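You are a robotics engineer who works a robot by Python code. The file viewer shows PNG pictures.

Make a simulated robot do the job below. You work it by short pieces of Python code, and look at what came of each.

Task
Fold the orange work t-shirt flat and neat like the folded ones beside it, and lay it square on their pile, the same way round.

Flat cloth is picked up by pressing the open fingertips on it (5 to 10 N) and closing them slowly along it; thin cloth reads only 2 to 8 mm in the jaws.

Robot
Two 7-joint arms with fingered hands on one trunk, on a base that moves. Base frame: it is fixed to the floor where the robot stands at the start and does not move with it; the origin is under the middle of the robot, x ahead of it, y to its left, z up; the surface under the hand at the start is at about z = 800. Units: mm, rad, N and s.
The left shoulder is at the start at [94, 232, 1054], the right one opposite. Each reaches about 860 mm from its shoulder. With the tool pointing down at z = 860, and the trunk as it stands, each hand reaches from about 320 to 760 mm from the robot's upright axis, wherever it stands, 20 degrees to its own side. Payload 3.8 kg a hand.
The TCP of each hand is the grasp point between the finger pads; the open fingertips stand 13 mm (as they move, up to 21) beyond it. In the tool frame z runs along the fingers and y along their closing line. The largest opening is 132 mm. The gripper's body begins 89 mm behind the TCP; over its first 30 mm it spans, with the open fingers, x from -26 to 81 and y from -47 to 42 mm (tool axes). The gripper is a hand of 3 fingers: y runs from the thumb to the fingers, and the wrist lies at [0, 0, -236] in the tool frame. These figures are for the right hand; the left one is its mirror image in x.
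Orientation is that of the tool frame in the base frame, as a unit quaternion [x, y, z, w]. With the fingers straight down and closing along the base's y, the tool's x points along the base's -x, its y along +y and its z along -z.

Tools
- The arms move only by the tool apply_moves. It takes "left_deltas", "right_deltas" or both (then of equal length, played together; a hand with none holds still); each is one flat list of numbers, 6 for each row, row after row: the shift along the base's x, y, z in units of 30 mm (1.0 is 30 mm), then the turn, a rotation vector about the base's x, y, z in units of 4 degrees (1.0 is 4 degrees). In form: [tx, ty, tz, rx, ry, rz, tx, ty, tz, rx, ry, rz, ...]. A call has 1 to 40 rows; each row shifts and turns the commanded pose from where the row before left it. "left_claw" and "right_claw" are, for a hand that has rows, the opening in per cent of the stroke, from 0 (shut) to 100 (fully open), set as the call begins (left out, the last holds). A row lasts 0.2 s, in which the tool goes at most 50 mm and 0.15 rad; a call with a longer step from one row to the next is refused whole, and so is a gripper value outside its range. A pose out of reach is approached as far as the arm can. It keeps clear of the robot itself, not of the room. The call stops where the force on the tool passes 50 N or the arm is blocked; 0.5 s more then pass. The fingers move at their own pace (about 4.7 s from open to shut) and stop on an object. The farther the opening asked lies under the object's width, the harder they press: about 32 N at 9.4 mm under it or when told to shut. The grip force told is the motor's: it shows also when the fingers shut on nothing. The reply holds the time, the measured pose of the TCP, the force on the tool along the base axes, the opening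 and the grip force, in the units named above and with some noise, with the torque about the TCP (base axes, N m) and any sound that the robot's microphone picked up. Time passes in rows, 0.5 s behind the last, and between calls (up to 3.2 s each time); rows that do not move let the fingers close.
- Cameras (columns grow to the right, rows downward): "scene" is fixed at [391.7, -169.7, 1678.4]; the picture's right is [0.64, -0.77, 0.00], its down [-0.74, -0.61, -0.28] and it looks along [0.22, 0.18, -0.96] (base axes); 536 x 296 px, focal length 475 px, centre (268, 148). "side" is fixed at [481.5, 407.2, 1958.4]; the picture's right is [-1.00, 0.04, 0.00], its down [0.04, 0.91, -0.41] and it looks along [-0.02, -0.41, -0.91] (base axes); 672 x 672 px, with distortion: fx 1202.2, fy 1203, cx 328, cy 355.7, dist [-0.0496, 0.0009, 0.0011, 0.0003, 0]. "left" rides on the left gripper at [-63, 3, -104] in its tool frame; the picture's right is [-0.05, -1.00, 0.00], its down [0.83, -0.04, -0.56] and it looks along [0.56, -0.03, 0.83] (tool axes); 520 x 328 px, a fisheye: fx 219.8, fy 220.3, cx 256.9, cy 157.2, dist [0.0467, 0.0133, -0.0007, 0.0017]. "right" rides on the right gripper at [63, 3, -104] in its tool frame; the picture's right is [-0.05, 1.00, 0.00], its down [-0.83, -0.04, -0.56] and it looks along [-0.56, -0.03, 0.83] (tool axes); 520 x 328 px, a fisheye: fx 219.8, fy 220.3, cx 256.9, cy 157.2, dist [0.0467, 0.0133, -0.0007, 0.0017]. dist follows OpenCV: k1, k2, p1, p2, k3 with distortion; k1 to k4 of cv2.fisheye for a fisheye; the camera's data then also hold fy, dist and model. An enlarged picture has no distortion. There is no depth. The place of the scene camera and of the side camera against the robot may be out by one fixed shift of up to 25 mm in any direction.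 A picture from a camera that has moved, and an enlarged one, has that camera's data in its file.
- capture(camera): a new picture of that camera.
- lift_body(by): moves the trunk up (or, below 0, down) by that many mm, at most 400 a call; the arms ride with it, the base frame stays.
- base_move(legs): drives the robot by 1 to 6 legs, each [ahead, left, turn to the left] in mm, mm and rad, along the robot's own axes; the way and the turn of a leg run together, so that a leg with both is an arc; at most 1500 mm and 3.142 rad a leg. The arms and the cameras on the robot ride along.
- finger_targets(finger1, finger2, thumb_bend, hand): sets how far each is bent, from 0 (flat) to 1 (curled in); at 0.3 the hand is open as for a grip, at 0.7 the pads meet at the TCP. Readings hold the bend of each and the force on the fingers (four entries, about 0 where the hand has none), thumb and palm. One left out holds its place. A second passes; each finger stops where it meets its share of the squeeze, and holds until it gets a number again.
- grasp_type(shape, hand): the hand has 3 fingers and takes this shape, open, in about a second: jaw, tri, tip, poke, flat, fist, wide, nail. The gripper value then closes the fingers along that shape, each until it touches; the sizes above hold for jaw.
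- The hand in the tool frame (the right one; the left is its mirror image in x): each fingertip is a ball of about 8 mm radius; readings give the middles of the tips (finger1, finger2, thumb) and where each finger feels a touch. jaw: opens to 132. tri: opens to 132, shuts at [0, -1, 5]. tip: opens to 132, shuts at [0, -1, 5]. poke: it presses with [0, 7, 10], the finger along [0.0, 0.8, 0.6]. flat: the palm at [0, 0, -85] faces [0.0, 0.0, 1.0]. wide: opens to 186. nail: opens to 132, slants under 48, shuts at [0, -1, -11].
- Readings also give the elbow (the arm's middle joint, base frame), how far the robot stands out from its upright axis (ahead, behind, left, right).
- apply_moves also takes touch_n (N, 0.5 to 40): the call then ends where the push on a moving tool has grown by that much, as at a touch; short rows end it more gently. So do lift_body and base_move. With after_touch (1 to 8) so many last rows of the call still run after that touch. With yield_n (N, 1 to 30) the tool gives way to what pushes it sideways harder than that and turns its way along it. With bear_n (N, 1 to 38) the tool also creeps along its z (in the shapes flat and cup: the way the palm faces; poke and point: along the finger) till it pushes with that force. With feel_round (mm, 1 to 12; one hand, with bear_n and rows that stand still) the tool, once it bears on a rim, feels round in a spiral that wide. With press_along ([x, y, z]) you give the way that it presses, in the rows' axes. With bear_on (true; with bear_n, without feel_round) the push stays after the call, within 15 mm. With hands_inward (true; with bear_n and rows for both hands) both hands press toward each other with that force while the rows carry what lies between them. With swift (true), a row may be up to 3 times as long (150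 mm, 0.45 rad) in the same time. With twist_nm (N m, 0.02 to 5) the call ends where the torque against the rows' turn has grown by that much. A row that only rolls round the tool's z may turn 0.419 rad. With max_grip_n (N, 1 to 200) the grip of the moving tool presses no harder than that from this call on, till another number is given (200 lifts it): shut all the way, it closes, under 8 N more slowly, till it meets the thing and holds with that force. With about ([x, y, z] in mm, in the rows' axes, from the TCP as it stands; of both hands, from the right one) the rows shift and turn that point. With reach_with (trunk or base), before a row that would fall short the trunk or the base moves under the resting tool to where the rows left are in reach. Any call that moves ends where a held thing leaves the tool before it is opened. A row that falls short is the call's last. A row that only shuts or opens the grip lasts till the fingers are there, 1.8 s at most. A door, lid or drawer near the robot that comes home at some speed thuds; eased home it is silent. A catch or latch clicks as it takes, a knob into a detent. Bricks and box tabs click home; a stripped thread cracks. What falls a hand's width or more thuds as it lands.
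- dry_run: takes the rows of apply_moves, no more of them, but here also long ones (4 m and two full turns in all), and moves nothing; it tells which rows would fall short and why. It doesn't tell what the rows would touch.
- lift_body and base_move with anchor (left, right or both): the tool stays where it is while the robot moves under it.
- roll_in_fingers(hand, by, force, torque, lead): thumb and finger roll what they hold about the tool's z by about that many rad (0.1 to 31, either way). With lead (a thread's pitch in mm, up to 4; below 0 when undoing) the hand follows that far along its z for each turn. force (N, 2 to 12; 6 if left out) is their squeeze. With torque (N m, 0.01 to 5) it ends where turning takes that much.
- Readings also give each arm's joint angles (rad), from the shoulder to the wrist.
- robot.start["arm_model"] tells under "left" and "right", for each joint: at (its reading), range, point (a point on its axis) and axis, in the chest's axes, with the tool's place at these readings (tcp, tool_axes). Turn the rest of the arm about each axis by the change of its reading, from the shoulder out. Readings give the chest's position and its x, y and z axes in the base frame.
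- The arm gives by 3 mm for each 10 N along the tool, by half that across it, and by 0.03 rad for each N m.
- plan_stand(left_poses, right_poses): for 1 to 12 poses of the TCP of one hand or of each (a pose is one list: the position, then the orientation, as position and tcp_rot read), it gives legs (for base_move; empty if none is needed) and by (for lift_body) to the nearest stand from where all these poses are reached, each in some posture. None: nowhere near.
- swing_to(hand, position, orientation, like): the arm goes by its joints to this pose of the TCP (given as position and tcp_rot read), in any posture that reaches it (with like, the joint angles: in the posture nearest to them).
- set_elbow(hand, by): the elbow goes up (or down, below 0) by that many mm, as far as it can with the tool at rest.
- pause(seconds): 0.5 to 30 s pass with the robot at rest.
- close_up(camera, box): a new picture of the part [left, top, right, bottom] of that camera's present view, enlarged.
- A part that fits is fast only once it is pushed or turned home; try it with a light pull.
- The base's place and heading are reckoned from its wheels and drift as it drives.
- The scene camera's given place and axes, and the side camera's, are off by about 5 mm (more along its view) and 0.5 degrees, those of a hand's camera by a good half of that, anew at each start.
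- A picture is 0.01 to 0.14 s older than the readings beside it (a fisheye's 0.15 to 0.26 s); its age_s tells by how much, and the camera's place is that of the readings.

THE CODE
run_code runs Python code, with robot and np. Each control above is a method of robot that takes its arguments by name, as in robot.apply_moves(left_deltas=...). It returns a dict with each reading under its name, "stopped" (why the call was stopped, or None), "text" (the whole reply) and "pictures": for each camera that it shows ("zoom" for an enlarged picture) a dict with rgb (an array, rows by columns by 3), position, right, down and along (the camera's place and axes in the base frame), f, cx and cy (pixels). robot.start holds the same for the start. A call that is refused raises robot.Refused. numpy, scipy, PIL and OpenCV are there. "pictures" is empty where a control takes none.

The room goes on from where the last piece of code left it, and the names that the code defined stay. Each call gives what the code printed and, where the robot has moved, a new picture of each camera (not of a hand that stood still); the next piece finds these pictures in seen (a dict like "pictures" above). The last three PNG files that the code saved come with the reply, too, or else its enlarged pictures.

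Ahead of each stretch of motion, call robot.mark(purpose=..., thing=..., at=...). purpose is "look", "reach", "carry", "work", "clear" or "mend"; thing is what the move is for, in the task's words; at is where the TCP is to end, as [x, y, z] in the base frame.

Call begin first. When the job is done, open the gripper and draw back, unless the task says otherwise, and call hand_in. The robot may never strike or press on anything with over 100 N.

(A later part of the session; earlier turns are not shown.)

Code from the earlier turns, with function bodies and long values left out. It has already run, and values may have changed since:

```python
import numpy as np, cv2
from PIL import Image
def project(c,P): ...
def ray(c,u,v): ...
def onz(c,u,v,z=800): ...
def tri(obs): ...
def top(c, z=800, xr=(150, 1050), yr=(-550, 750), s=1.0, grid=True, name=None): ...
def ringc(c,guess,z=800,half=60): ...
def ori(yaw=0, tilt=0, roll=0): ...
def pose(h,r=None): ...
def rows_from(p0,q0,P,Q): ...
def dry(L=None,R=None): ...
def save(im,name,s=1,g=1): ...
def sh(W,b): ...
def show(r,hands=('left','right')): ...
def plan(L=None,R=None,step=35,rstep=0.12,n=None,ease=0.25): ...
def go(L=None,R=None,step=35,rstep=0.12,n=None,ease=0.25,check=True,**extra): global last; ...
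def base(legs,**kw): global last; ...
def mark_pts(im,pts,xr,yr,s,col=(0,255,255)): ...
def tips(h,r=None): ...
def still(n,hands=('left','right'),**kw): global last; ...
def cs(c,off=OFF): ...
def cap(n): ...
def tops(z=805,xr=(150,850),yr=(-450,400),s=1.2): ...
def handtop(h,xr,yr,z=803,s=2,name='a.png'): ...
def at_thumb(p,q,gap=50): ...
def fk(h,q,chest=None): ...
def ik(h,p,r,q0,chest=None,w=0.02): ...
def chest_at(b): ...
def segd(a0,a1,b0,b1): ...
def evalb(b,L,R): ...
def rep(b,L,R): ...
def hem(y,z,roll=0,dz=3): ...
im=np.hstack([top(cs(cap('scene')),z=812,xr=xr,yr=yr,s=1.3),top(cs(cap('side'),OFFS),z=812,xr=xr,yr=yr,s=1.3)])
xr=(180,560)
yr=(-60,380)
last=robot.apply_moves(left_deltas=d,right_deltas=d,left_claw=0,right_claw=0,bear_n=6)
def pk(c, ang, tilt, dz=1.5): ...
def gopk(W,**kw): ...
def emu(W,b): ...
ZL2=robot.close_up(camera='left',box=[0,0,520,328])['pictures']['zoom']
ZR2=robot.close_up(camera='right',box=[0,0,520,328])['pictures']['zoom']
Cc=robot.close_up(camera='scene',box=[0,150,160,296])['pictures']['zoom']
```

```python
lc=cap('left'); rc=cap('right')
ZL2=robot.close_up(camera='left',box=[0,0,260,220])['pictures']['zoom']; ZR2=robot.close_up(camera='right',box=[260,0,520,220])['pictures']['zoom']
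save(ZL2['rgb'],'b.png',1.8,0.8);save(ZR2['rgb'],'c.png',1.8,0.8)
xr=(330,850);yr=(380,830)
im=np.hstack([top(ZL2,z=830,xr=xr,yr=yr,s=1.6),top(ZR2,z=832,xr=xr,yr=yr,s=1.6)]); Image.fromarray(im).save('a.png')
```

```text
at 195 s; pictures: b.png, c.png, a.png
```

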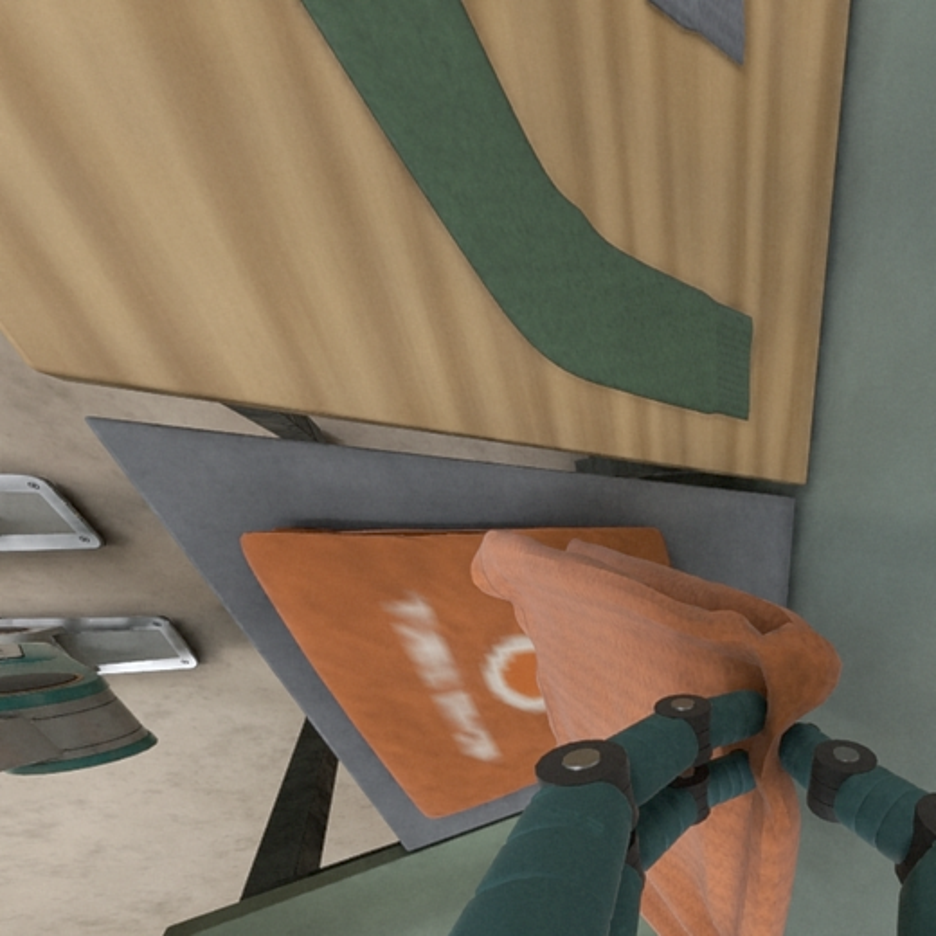

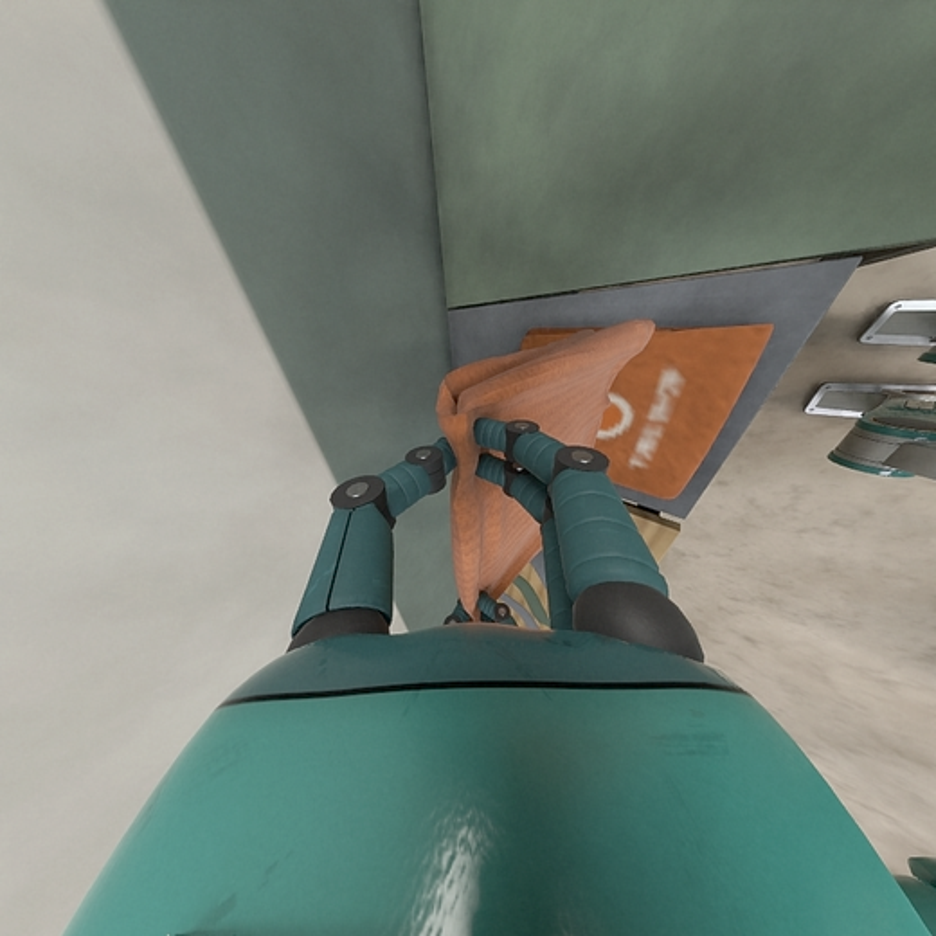

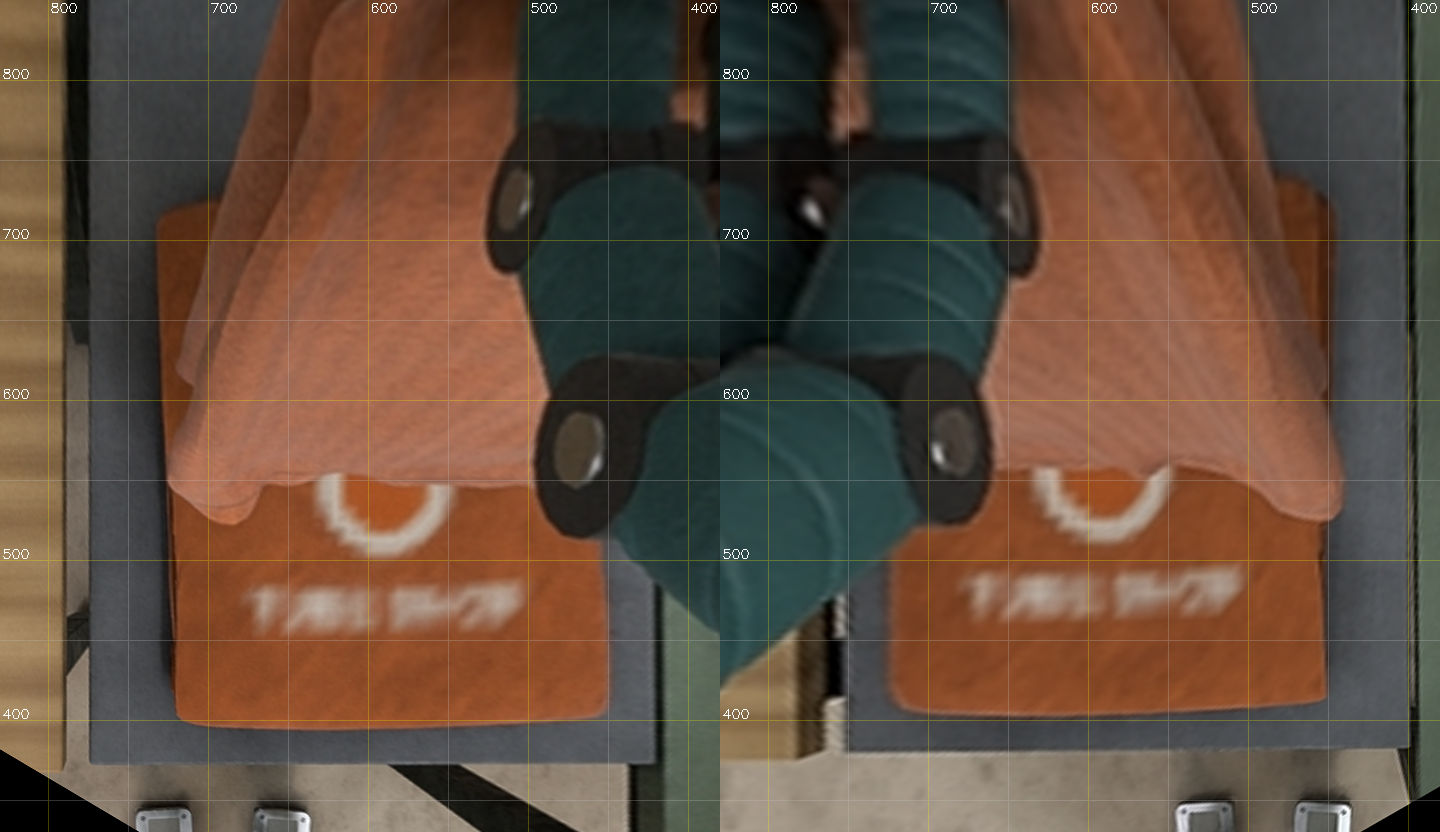

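```python
yc=lambda x:587+(x-400)*0.02
def P(x,z,t,ang=89.4,dy=0): return pk((x,yc(x)+dy,z),ang,t)
gopk([P(670,1228,48),P(775,1212,56)],step=22)
gopk([P(772,1152,56),P(735,1110,54),P(620,1015,46)],step=18)
def look(n='a'):
    global ZL2,ZR2
    ZL2=robot.close_up(camera='left',box=[0,0,330,240])['pictures']['zoom']; ZR2=robot.close_up(camera='right',box=[190,0,520,240])['pictures']['zoom']
    save(ZL2['rgb'],'b.png',1.7,0.8);save(ZR2['rgb'],'c.png',1.7,0.8)
    xr=(330,850);yr=(380,830)
    im=np.hstack([top(ZL2,z=835,xr=xr,yr=yr,s=1.6),top(ZR2,z=837,xr=xr,yr=yr,s=1.6)]); Image.fromarray(im).save('a.png')
look()
```

```text
t 198.4 stopped None base [-8.2, 589.3, -0.0]
left [776.0, 687.6, 1210.4] z [ 0.83 -0.01 -0.56] y [-0.56  0.01 -0.83] F [-0.5, -0.7, -0.7] gap 7.7 grip 32.2 ff [0.0, 0.0, 0.0, 0.1, 0.0, 0.0] elbow [368.1, 857.2, 1214.0]
right [774.5, 501.3, 1213.6] z [ 0.83 -0.01 -0.56] y [-0.56  0.   -0.83] F [0.3, 1.7, -0.2] gap 6.1 grip 32.3 ff [0.1, 0.1, 0.1, 0.0, 0.1, 0.1] elbow [362.0, 337.0, 1225.0]
t 202.6 stopped None base [-8.2, 589.3, -0.0]
left [620.2, 684.6, 1013.2] z [ 0.72 -0.01 -0.69] y [-0.69  0.01 -0.72] F [-0.4, 0.0, -0.4] gap 7.7 grip 32.1 ff [0.0, 0.0, 0.0, 0.0, 0.0, 0.0] elbow [354.1, 970.0, 1167.0]
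right [618.4, 498.0, 1016.4] z [ 0.72  0.   -0.69] y [-0.69  0.01 -0.72] F [0.5, 0.9, 0.1] gap 6.1 grip 32.0 ff [0.0, 0.0, 0.0, 0.0, 0.0, 0.1] elbow [345.2, 216.9, 1190.0]
at 203 s; pictures: scene, right, left, side, b.png, c.png, a.png
```

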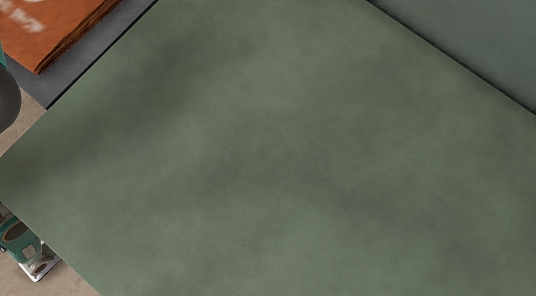

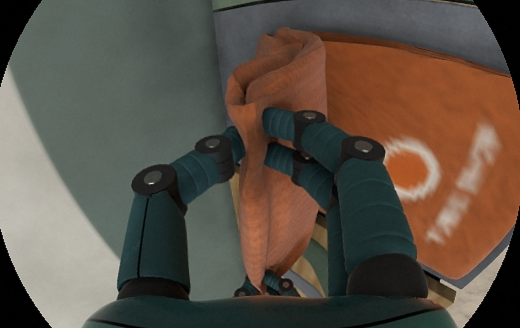

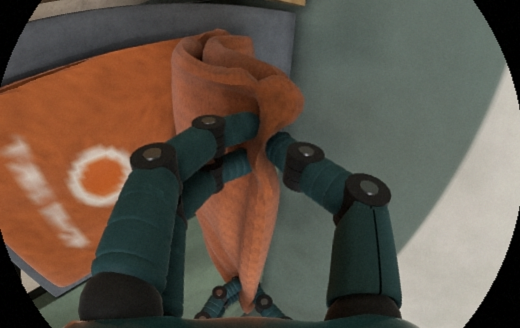

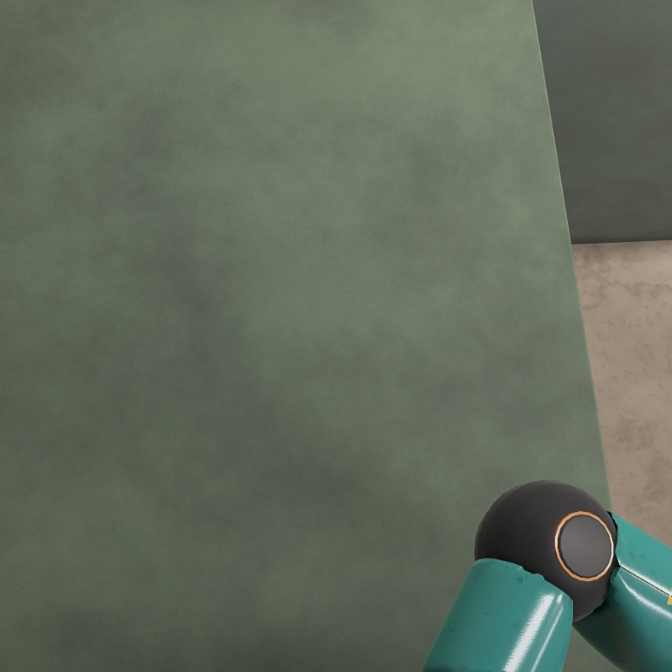

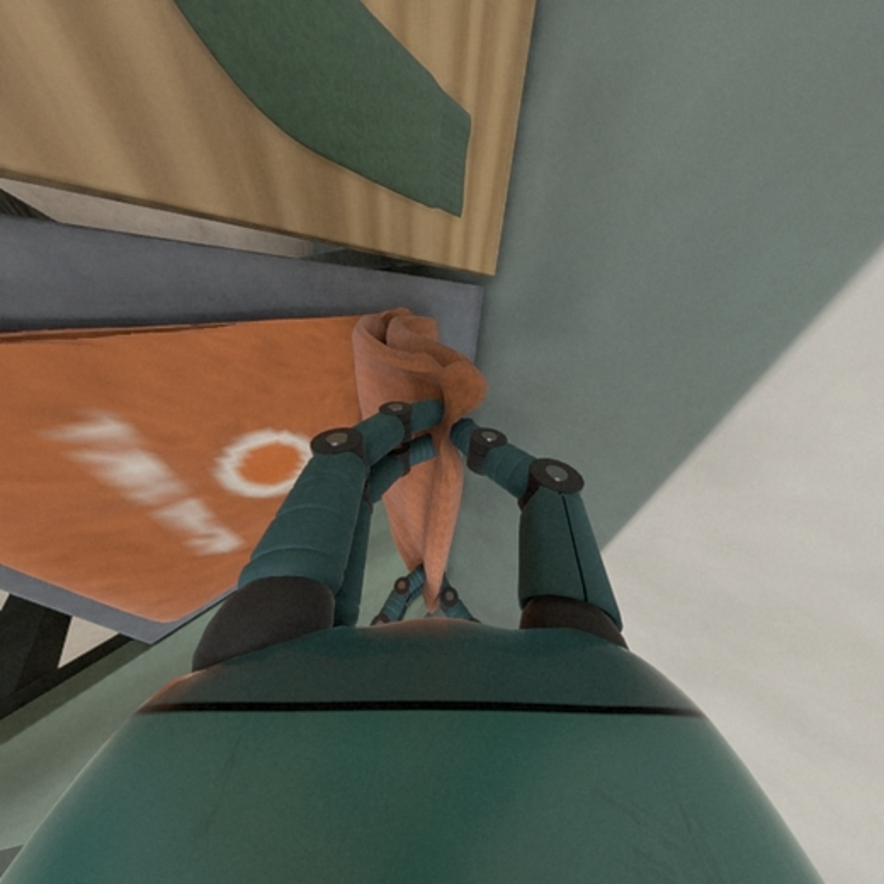

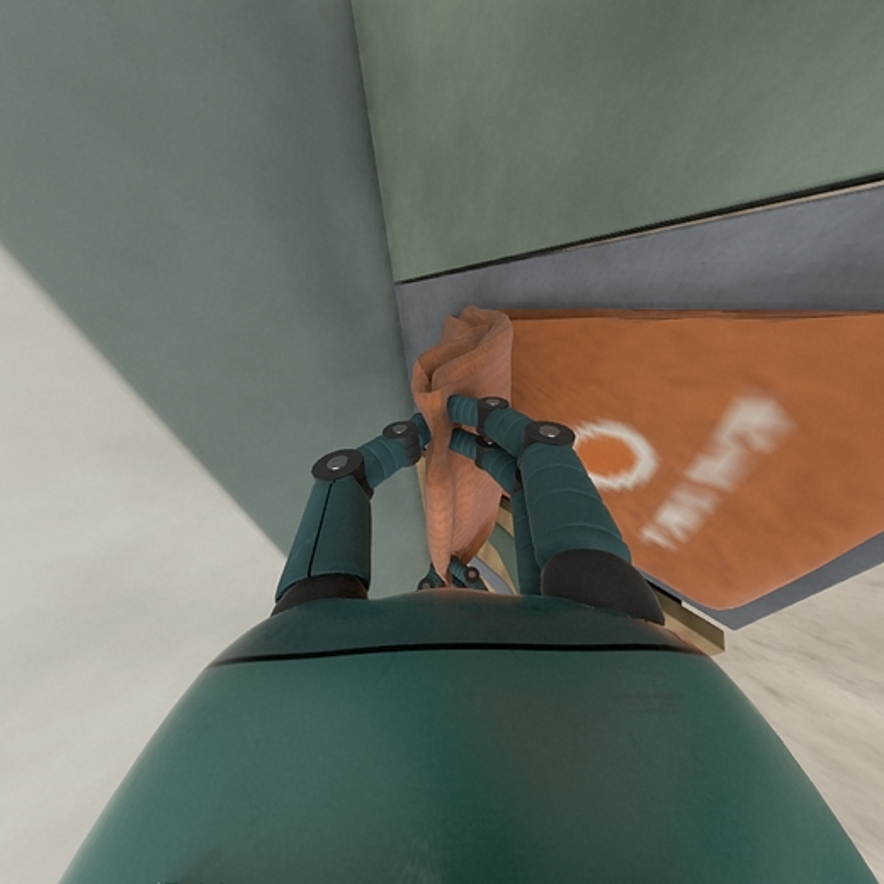

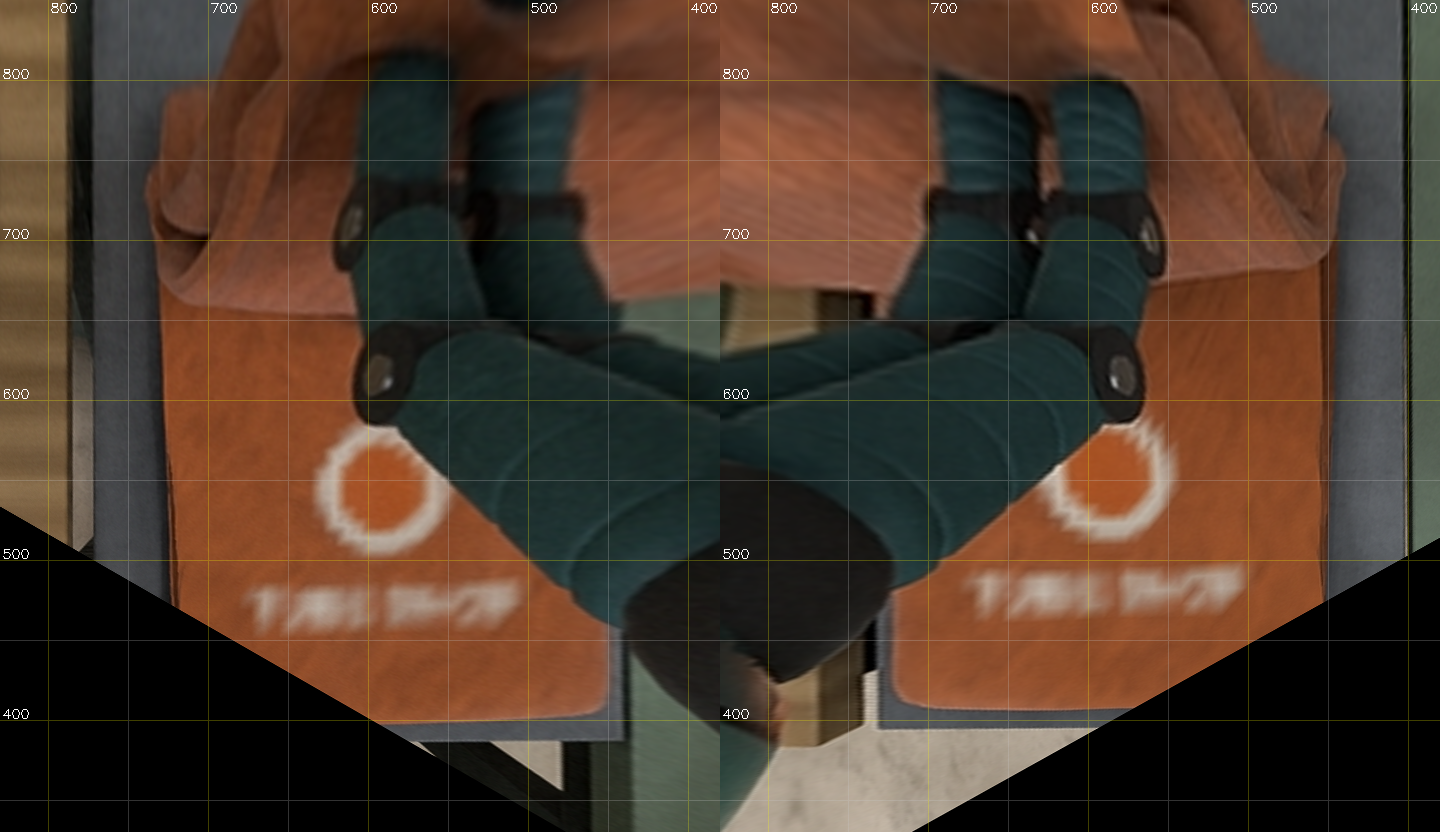

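```python
save(robot.close_up(camera='left',box=[160,15,280,115])['pictures']['zoom']['rgb'],'b.png',1.7,0.7);save(robot.close_up(camera='right',box=[235,15,345,115])['pictures']['zoom']['rgb'],'c.png',1.7,0.7)
```

```text
at 204 s; pictures: b.png, c.png
```

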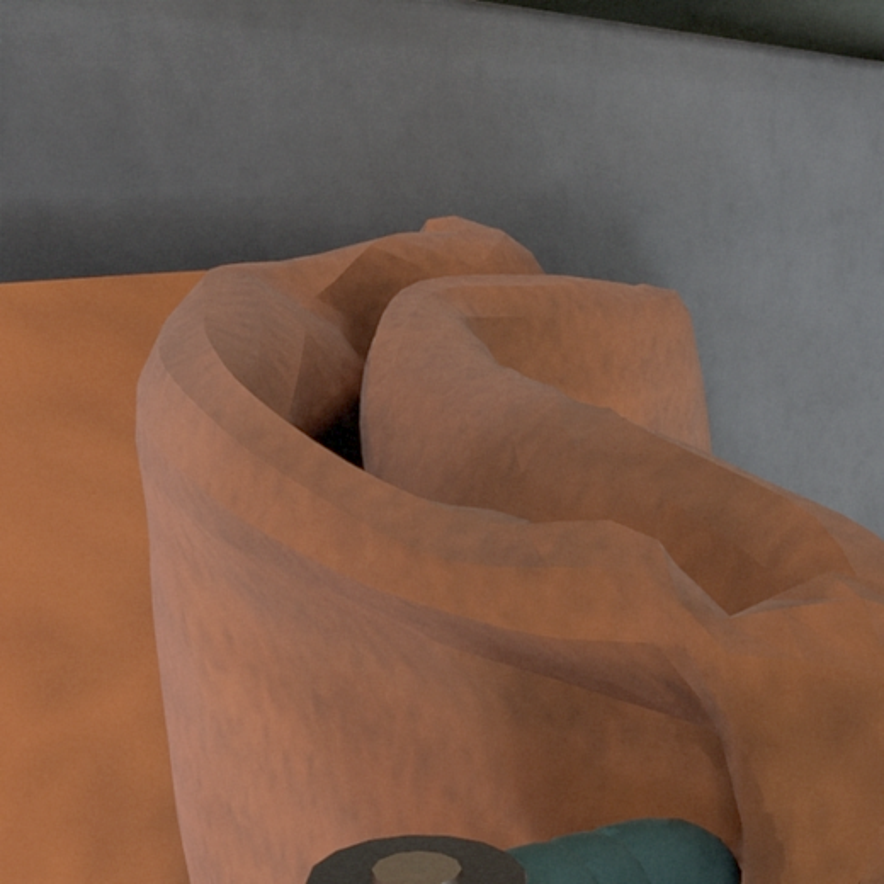

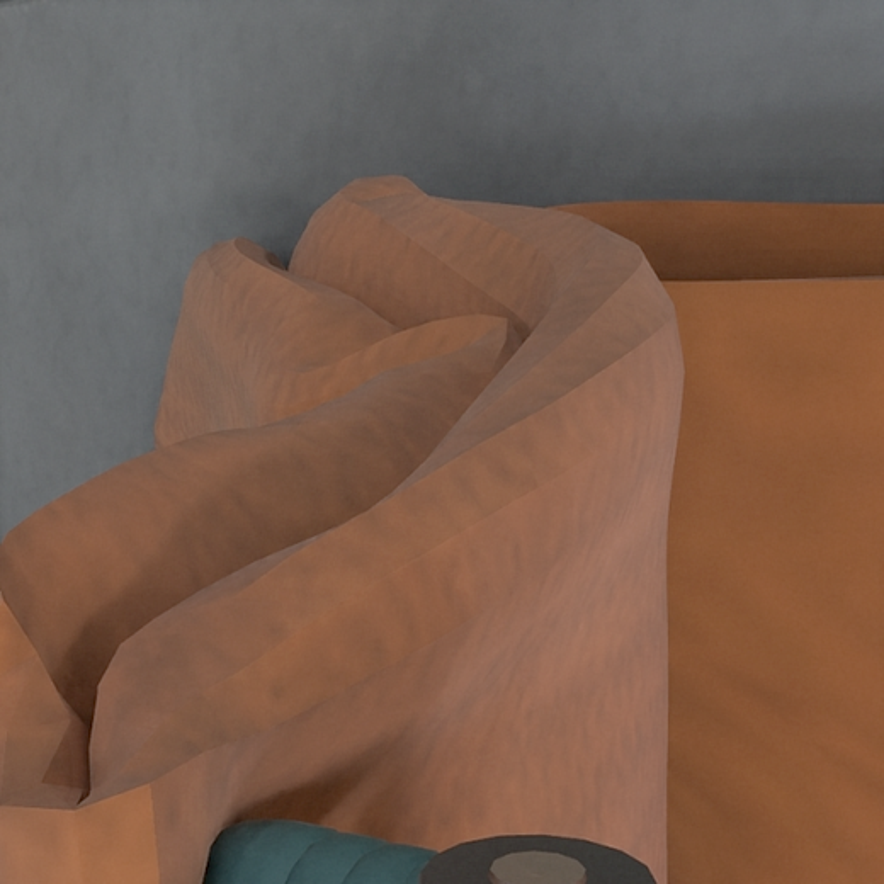

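```python
gopk([P(500,925,37),P(440,882,31)],step=16)
look()
```

```text
t 208.0 stopped None base [-8.2, 589.3, -0.0]
left [441.3, 680.8, 880.4] z [ 0.51 -0.   -0.86] y [-0.86  0.01 -0.51] F [0.5, 0.0, -0.4] gap 7.4 grip 32.0 ff [0.0, 0.0, 0.1, 0.1, 0.0, 0.0] elbow [363.0, 972.9, 1137.1]
right [439.1, 494.9, 883.7] z [ 0.51 -0.01 -0.86] y [-0.86  0.02 -0.51] F [0.7, 0.4, 0.3] gap 5.8 grip 31.8 ff [0.0, 0.1, 0.0, 0.0, 0.0, 0.0] elbow [354.1, 212.0, 1164.2]
at 208 s; pictures: scene, right, left, side, b.png, c.png, a.png
```

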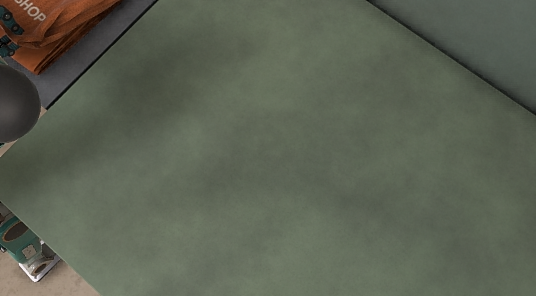

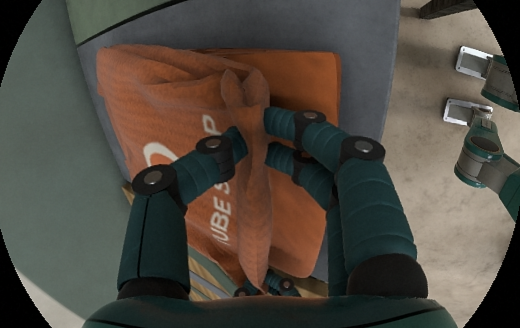

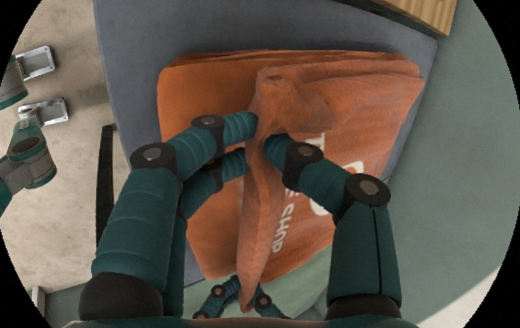

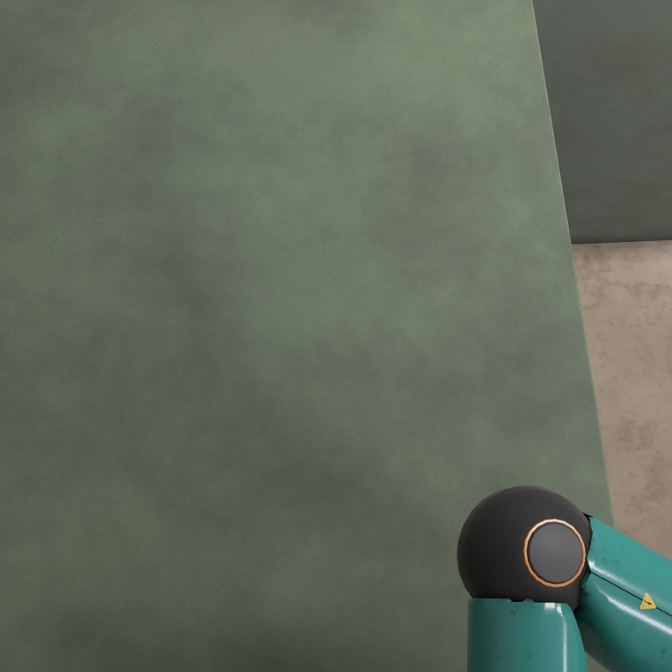

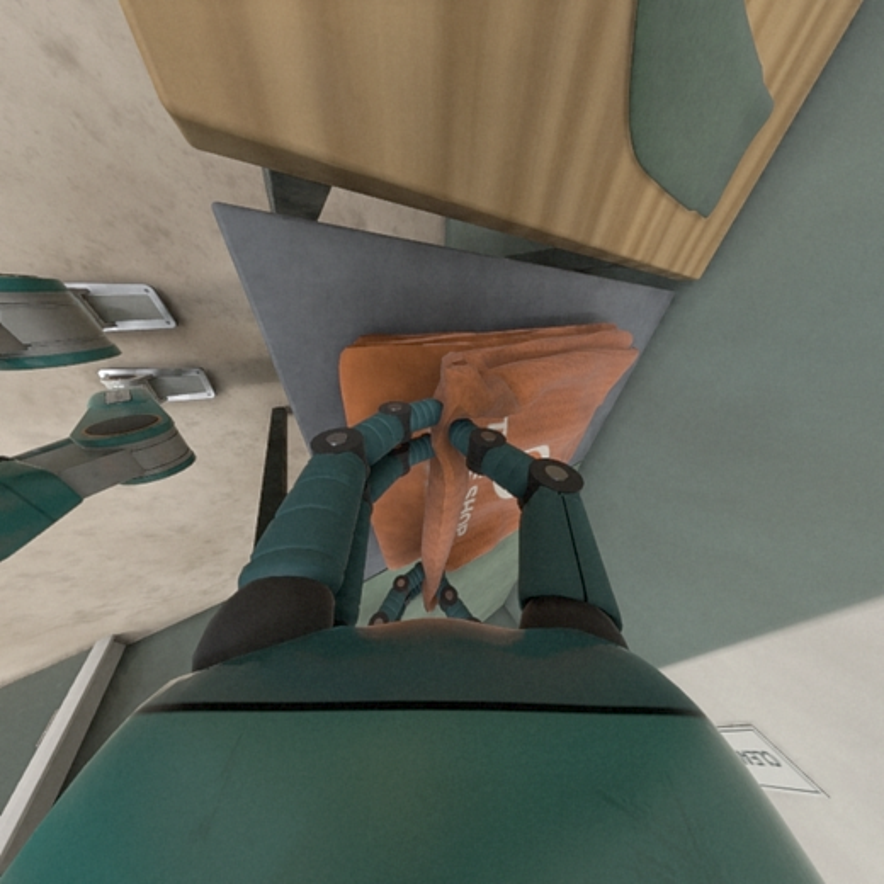

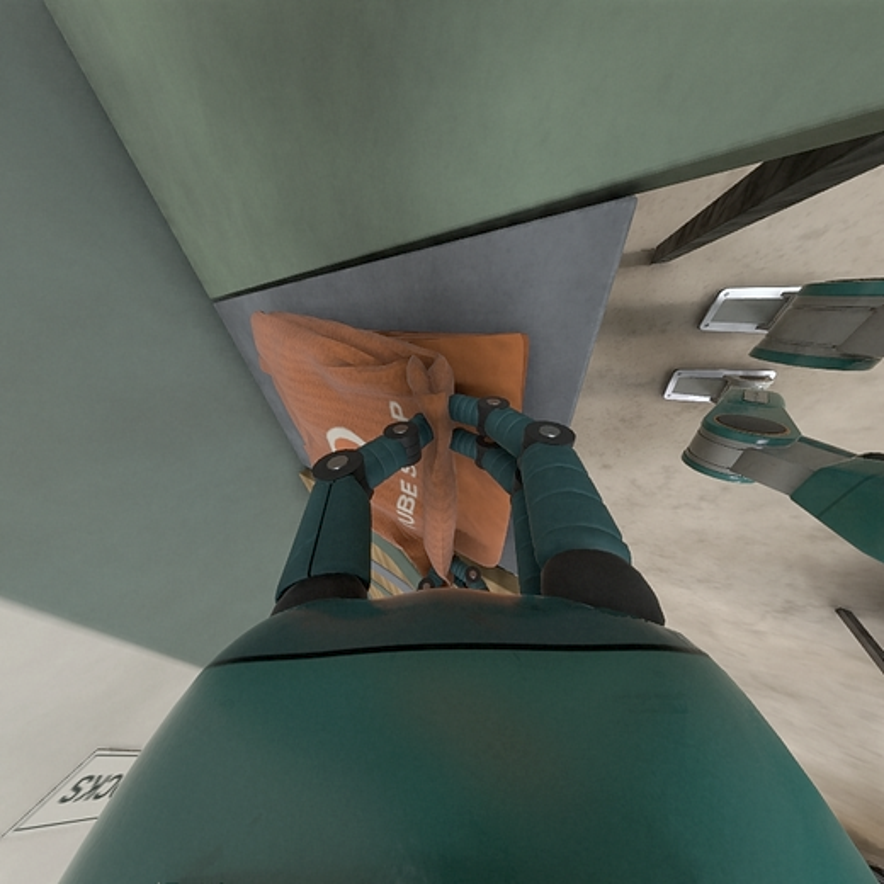

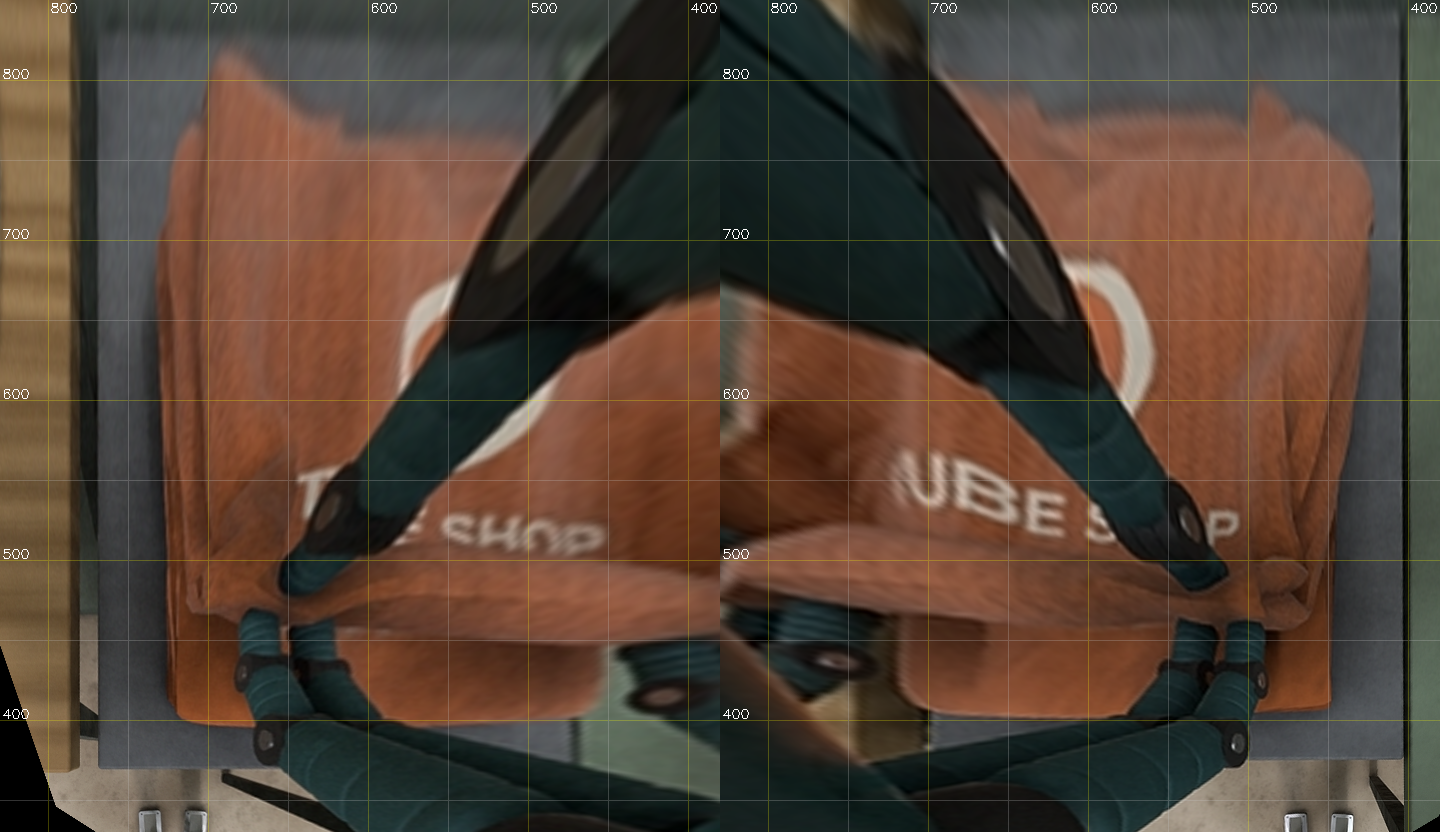

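```python
print(pose('left'),pose('right'))
look()
```

```text
(array([441.3, 680.8, 880.4]), Rotation.from_matrix(array([[-8.93016039e-03, -8.60116816e-01,  5.10018936e-01],
                            [-9.99960008e-01,  7.43446850e-03, -4.97097598e-03],
                            [ 4.83900317e-04, -5.10042931e-01, -8.60148809e-01]]))) (array([439.1, 494.9, 883.7]), Rotation.from_matrix(array([[-0.01998149, -0.85840898,  0.51257659],
                            [-0.99979493,  0.01546803, -0.01307025],
                            [ 0.00329107, -0.51273264, -0.85854203]])))
at 208 s; pictures: b.png, c.png, a.png
```

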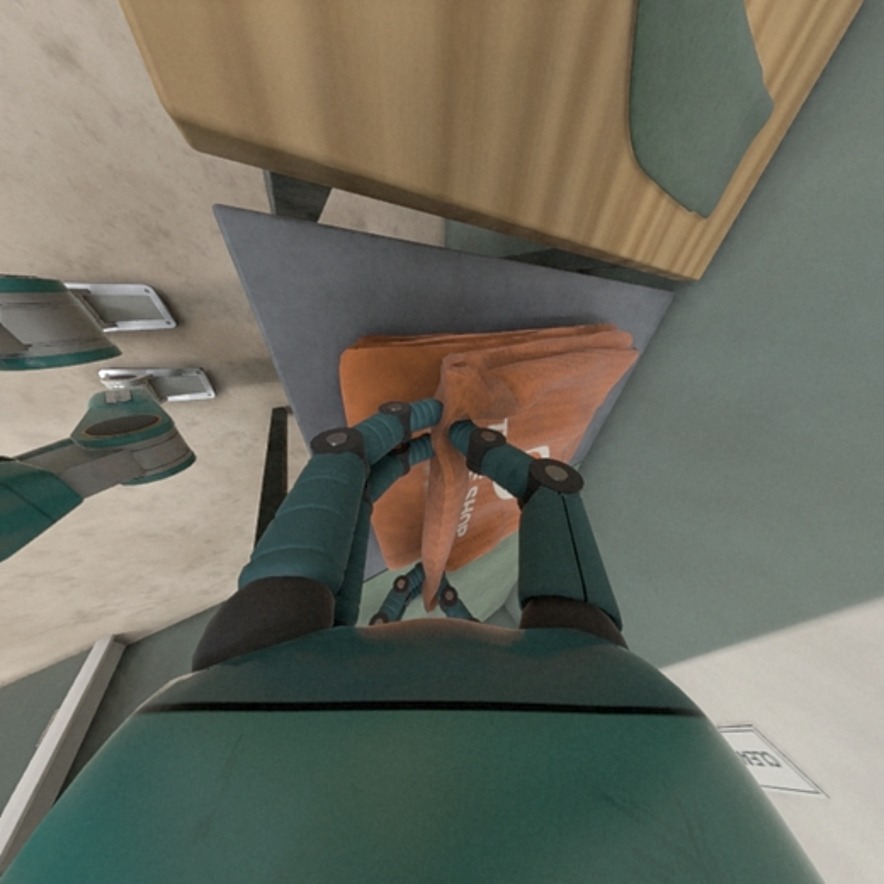

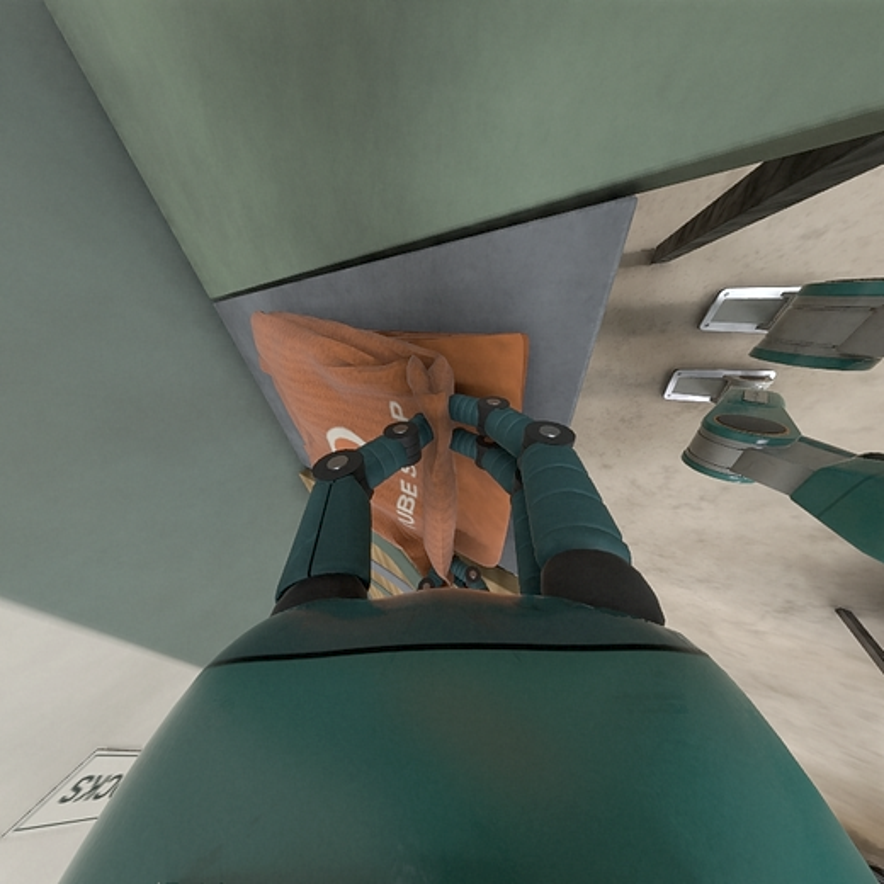

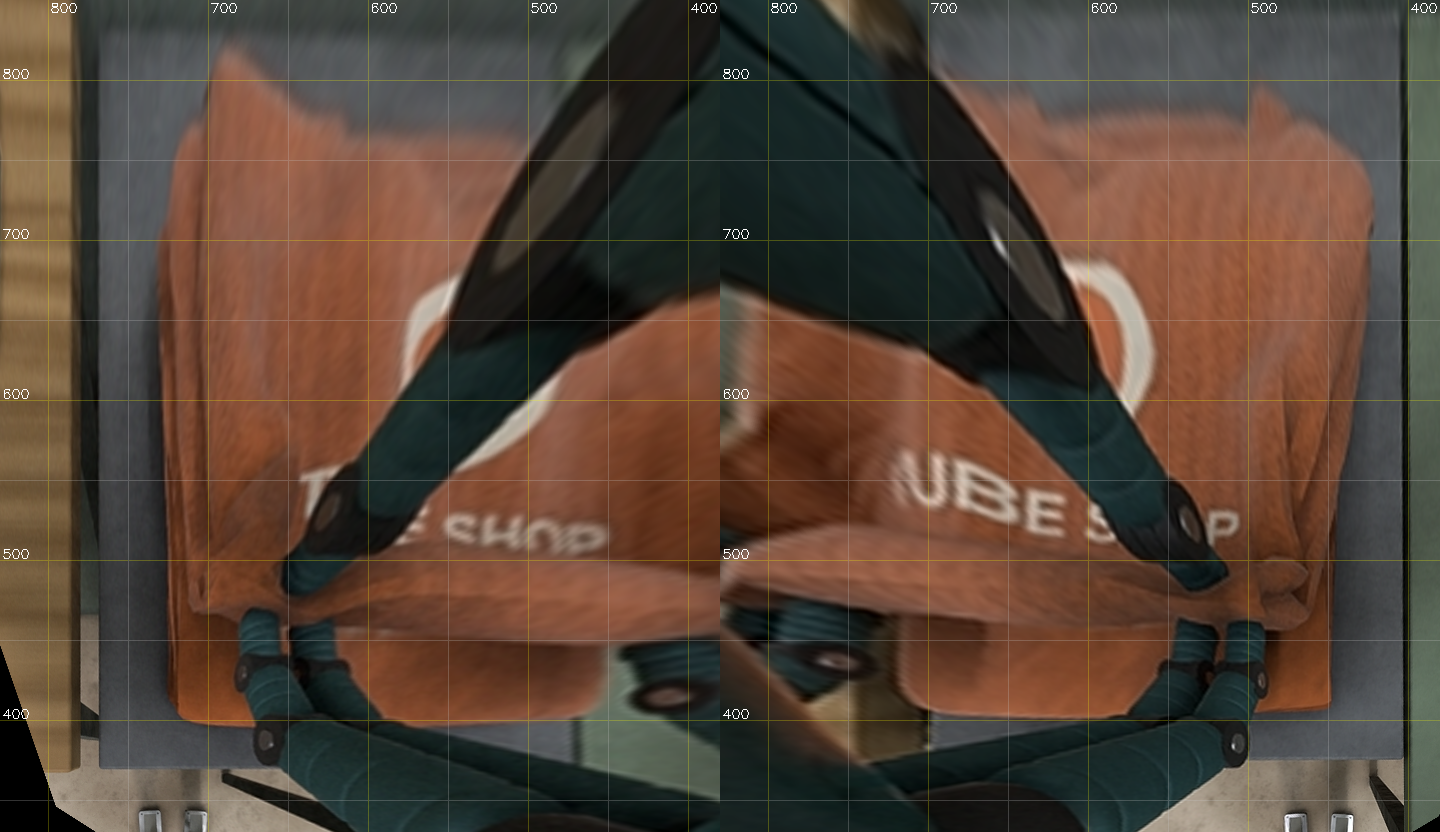

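```python
S=cap('scene'); save(S['rgb'],'a.png',2.5,0.9)
D=cap('side'); save(D['rgb'],'b.png',1.3,0.9)
for h in ['left','right']:
    c=cap(h); print(h,c['position'])
print(S['position'],D['position'])
```

```text
left [386.2 742.4 969.3]
right [381.4 433.6 972.7]
[ 391.7 -169.7 1678.4] [ 481.5  407.1 1958.4]
at 208 s; pictures: a.png, b.png
```

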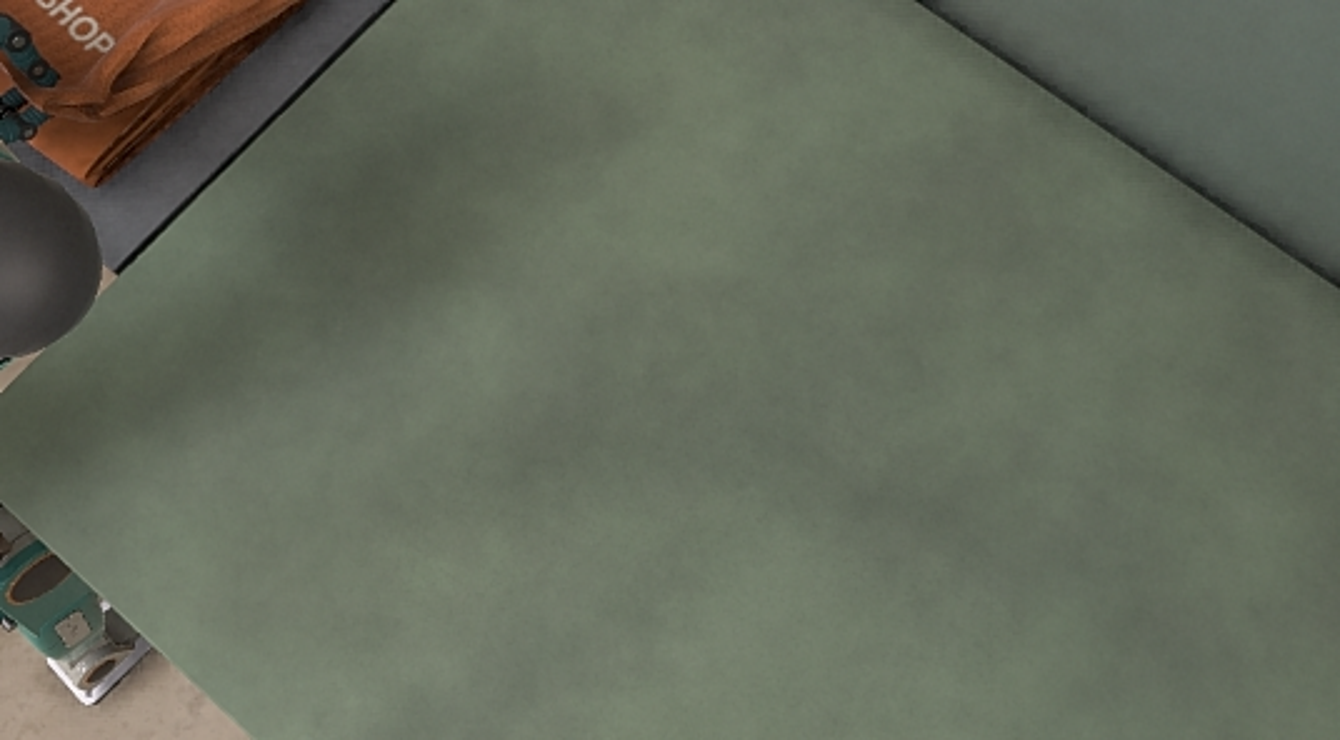

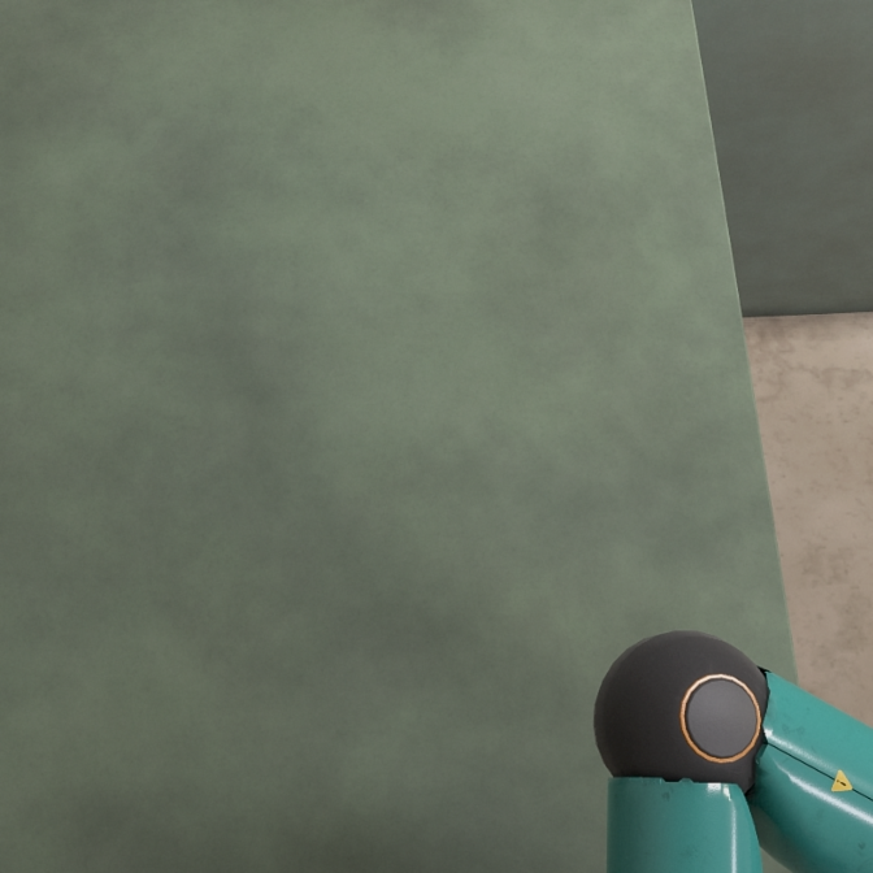

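```python
cl=cap('left'); cr=cap('right')
for c in (cl,cr):
    print(project(c,np.array([[780,700,838.],[780,450,838.],[600,720,838.],[600,450,838.]])).round())
A=robot.close_up(camera='left',box=[290,70,390,170])['pictures']['zoom']
B=robot.close_up(camera='right',box=[130,65,230,165])['pictures']['zoom']
save(A['rgb'],'a.png',1.7,0.8);save(B['rgb'],'b.png',1.7,0.8)
Image.fromarray(np.vstack([cl['rgb'],cr['rgb']])).resize((1040,1312),Image.BICUBIC).save('c.png')
```

```text
[[421.  78.]
 [377. 193.]
 [368.  60.]
 [319. 230.]]
[[137. 187.]
 [ 93.  69.]
 [198. 230.]
 [147.  59.]]
at 208 s; pictures: a.png, b.png, c.png
```

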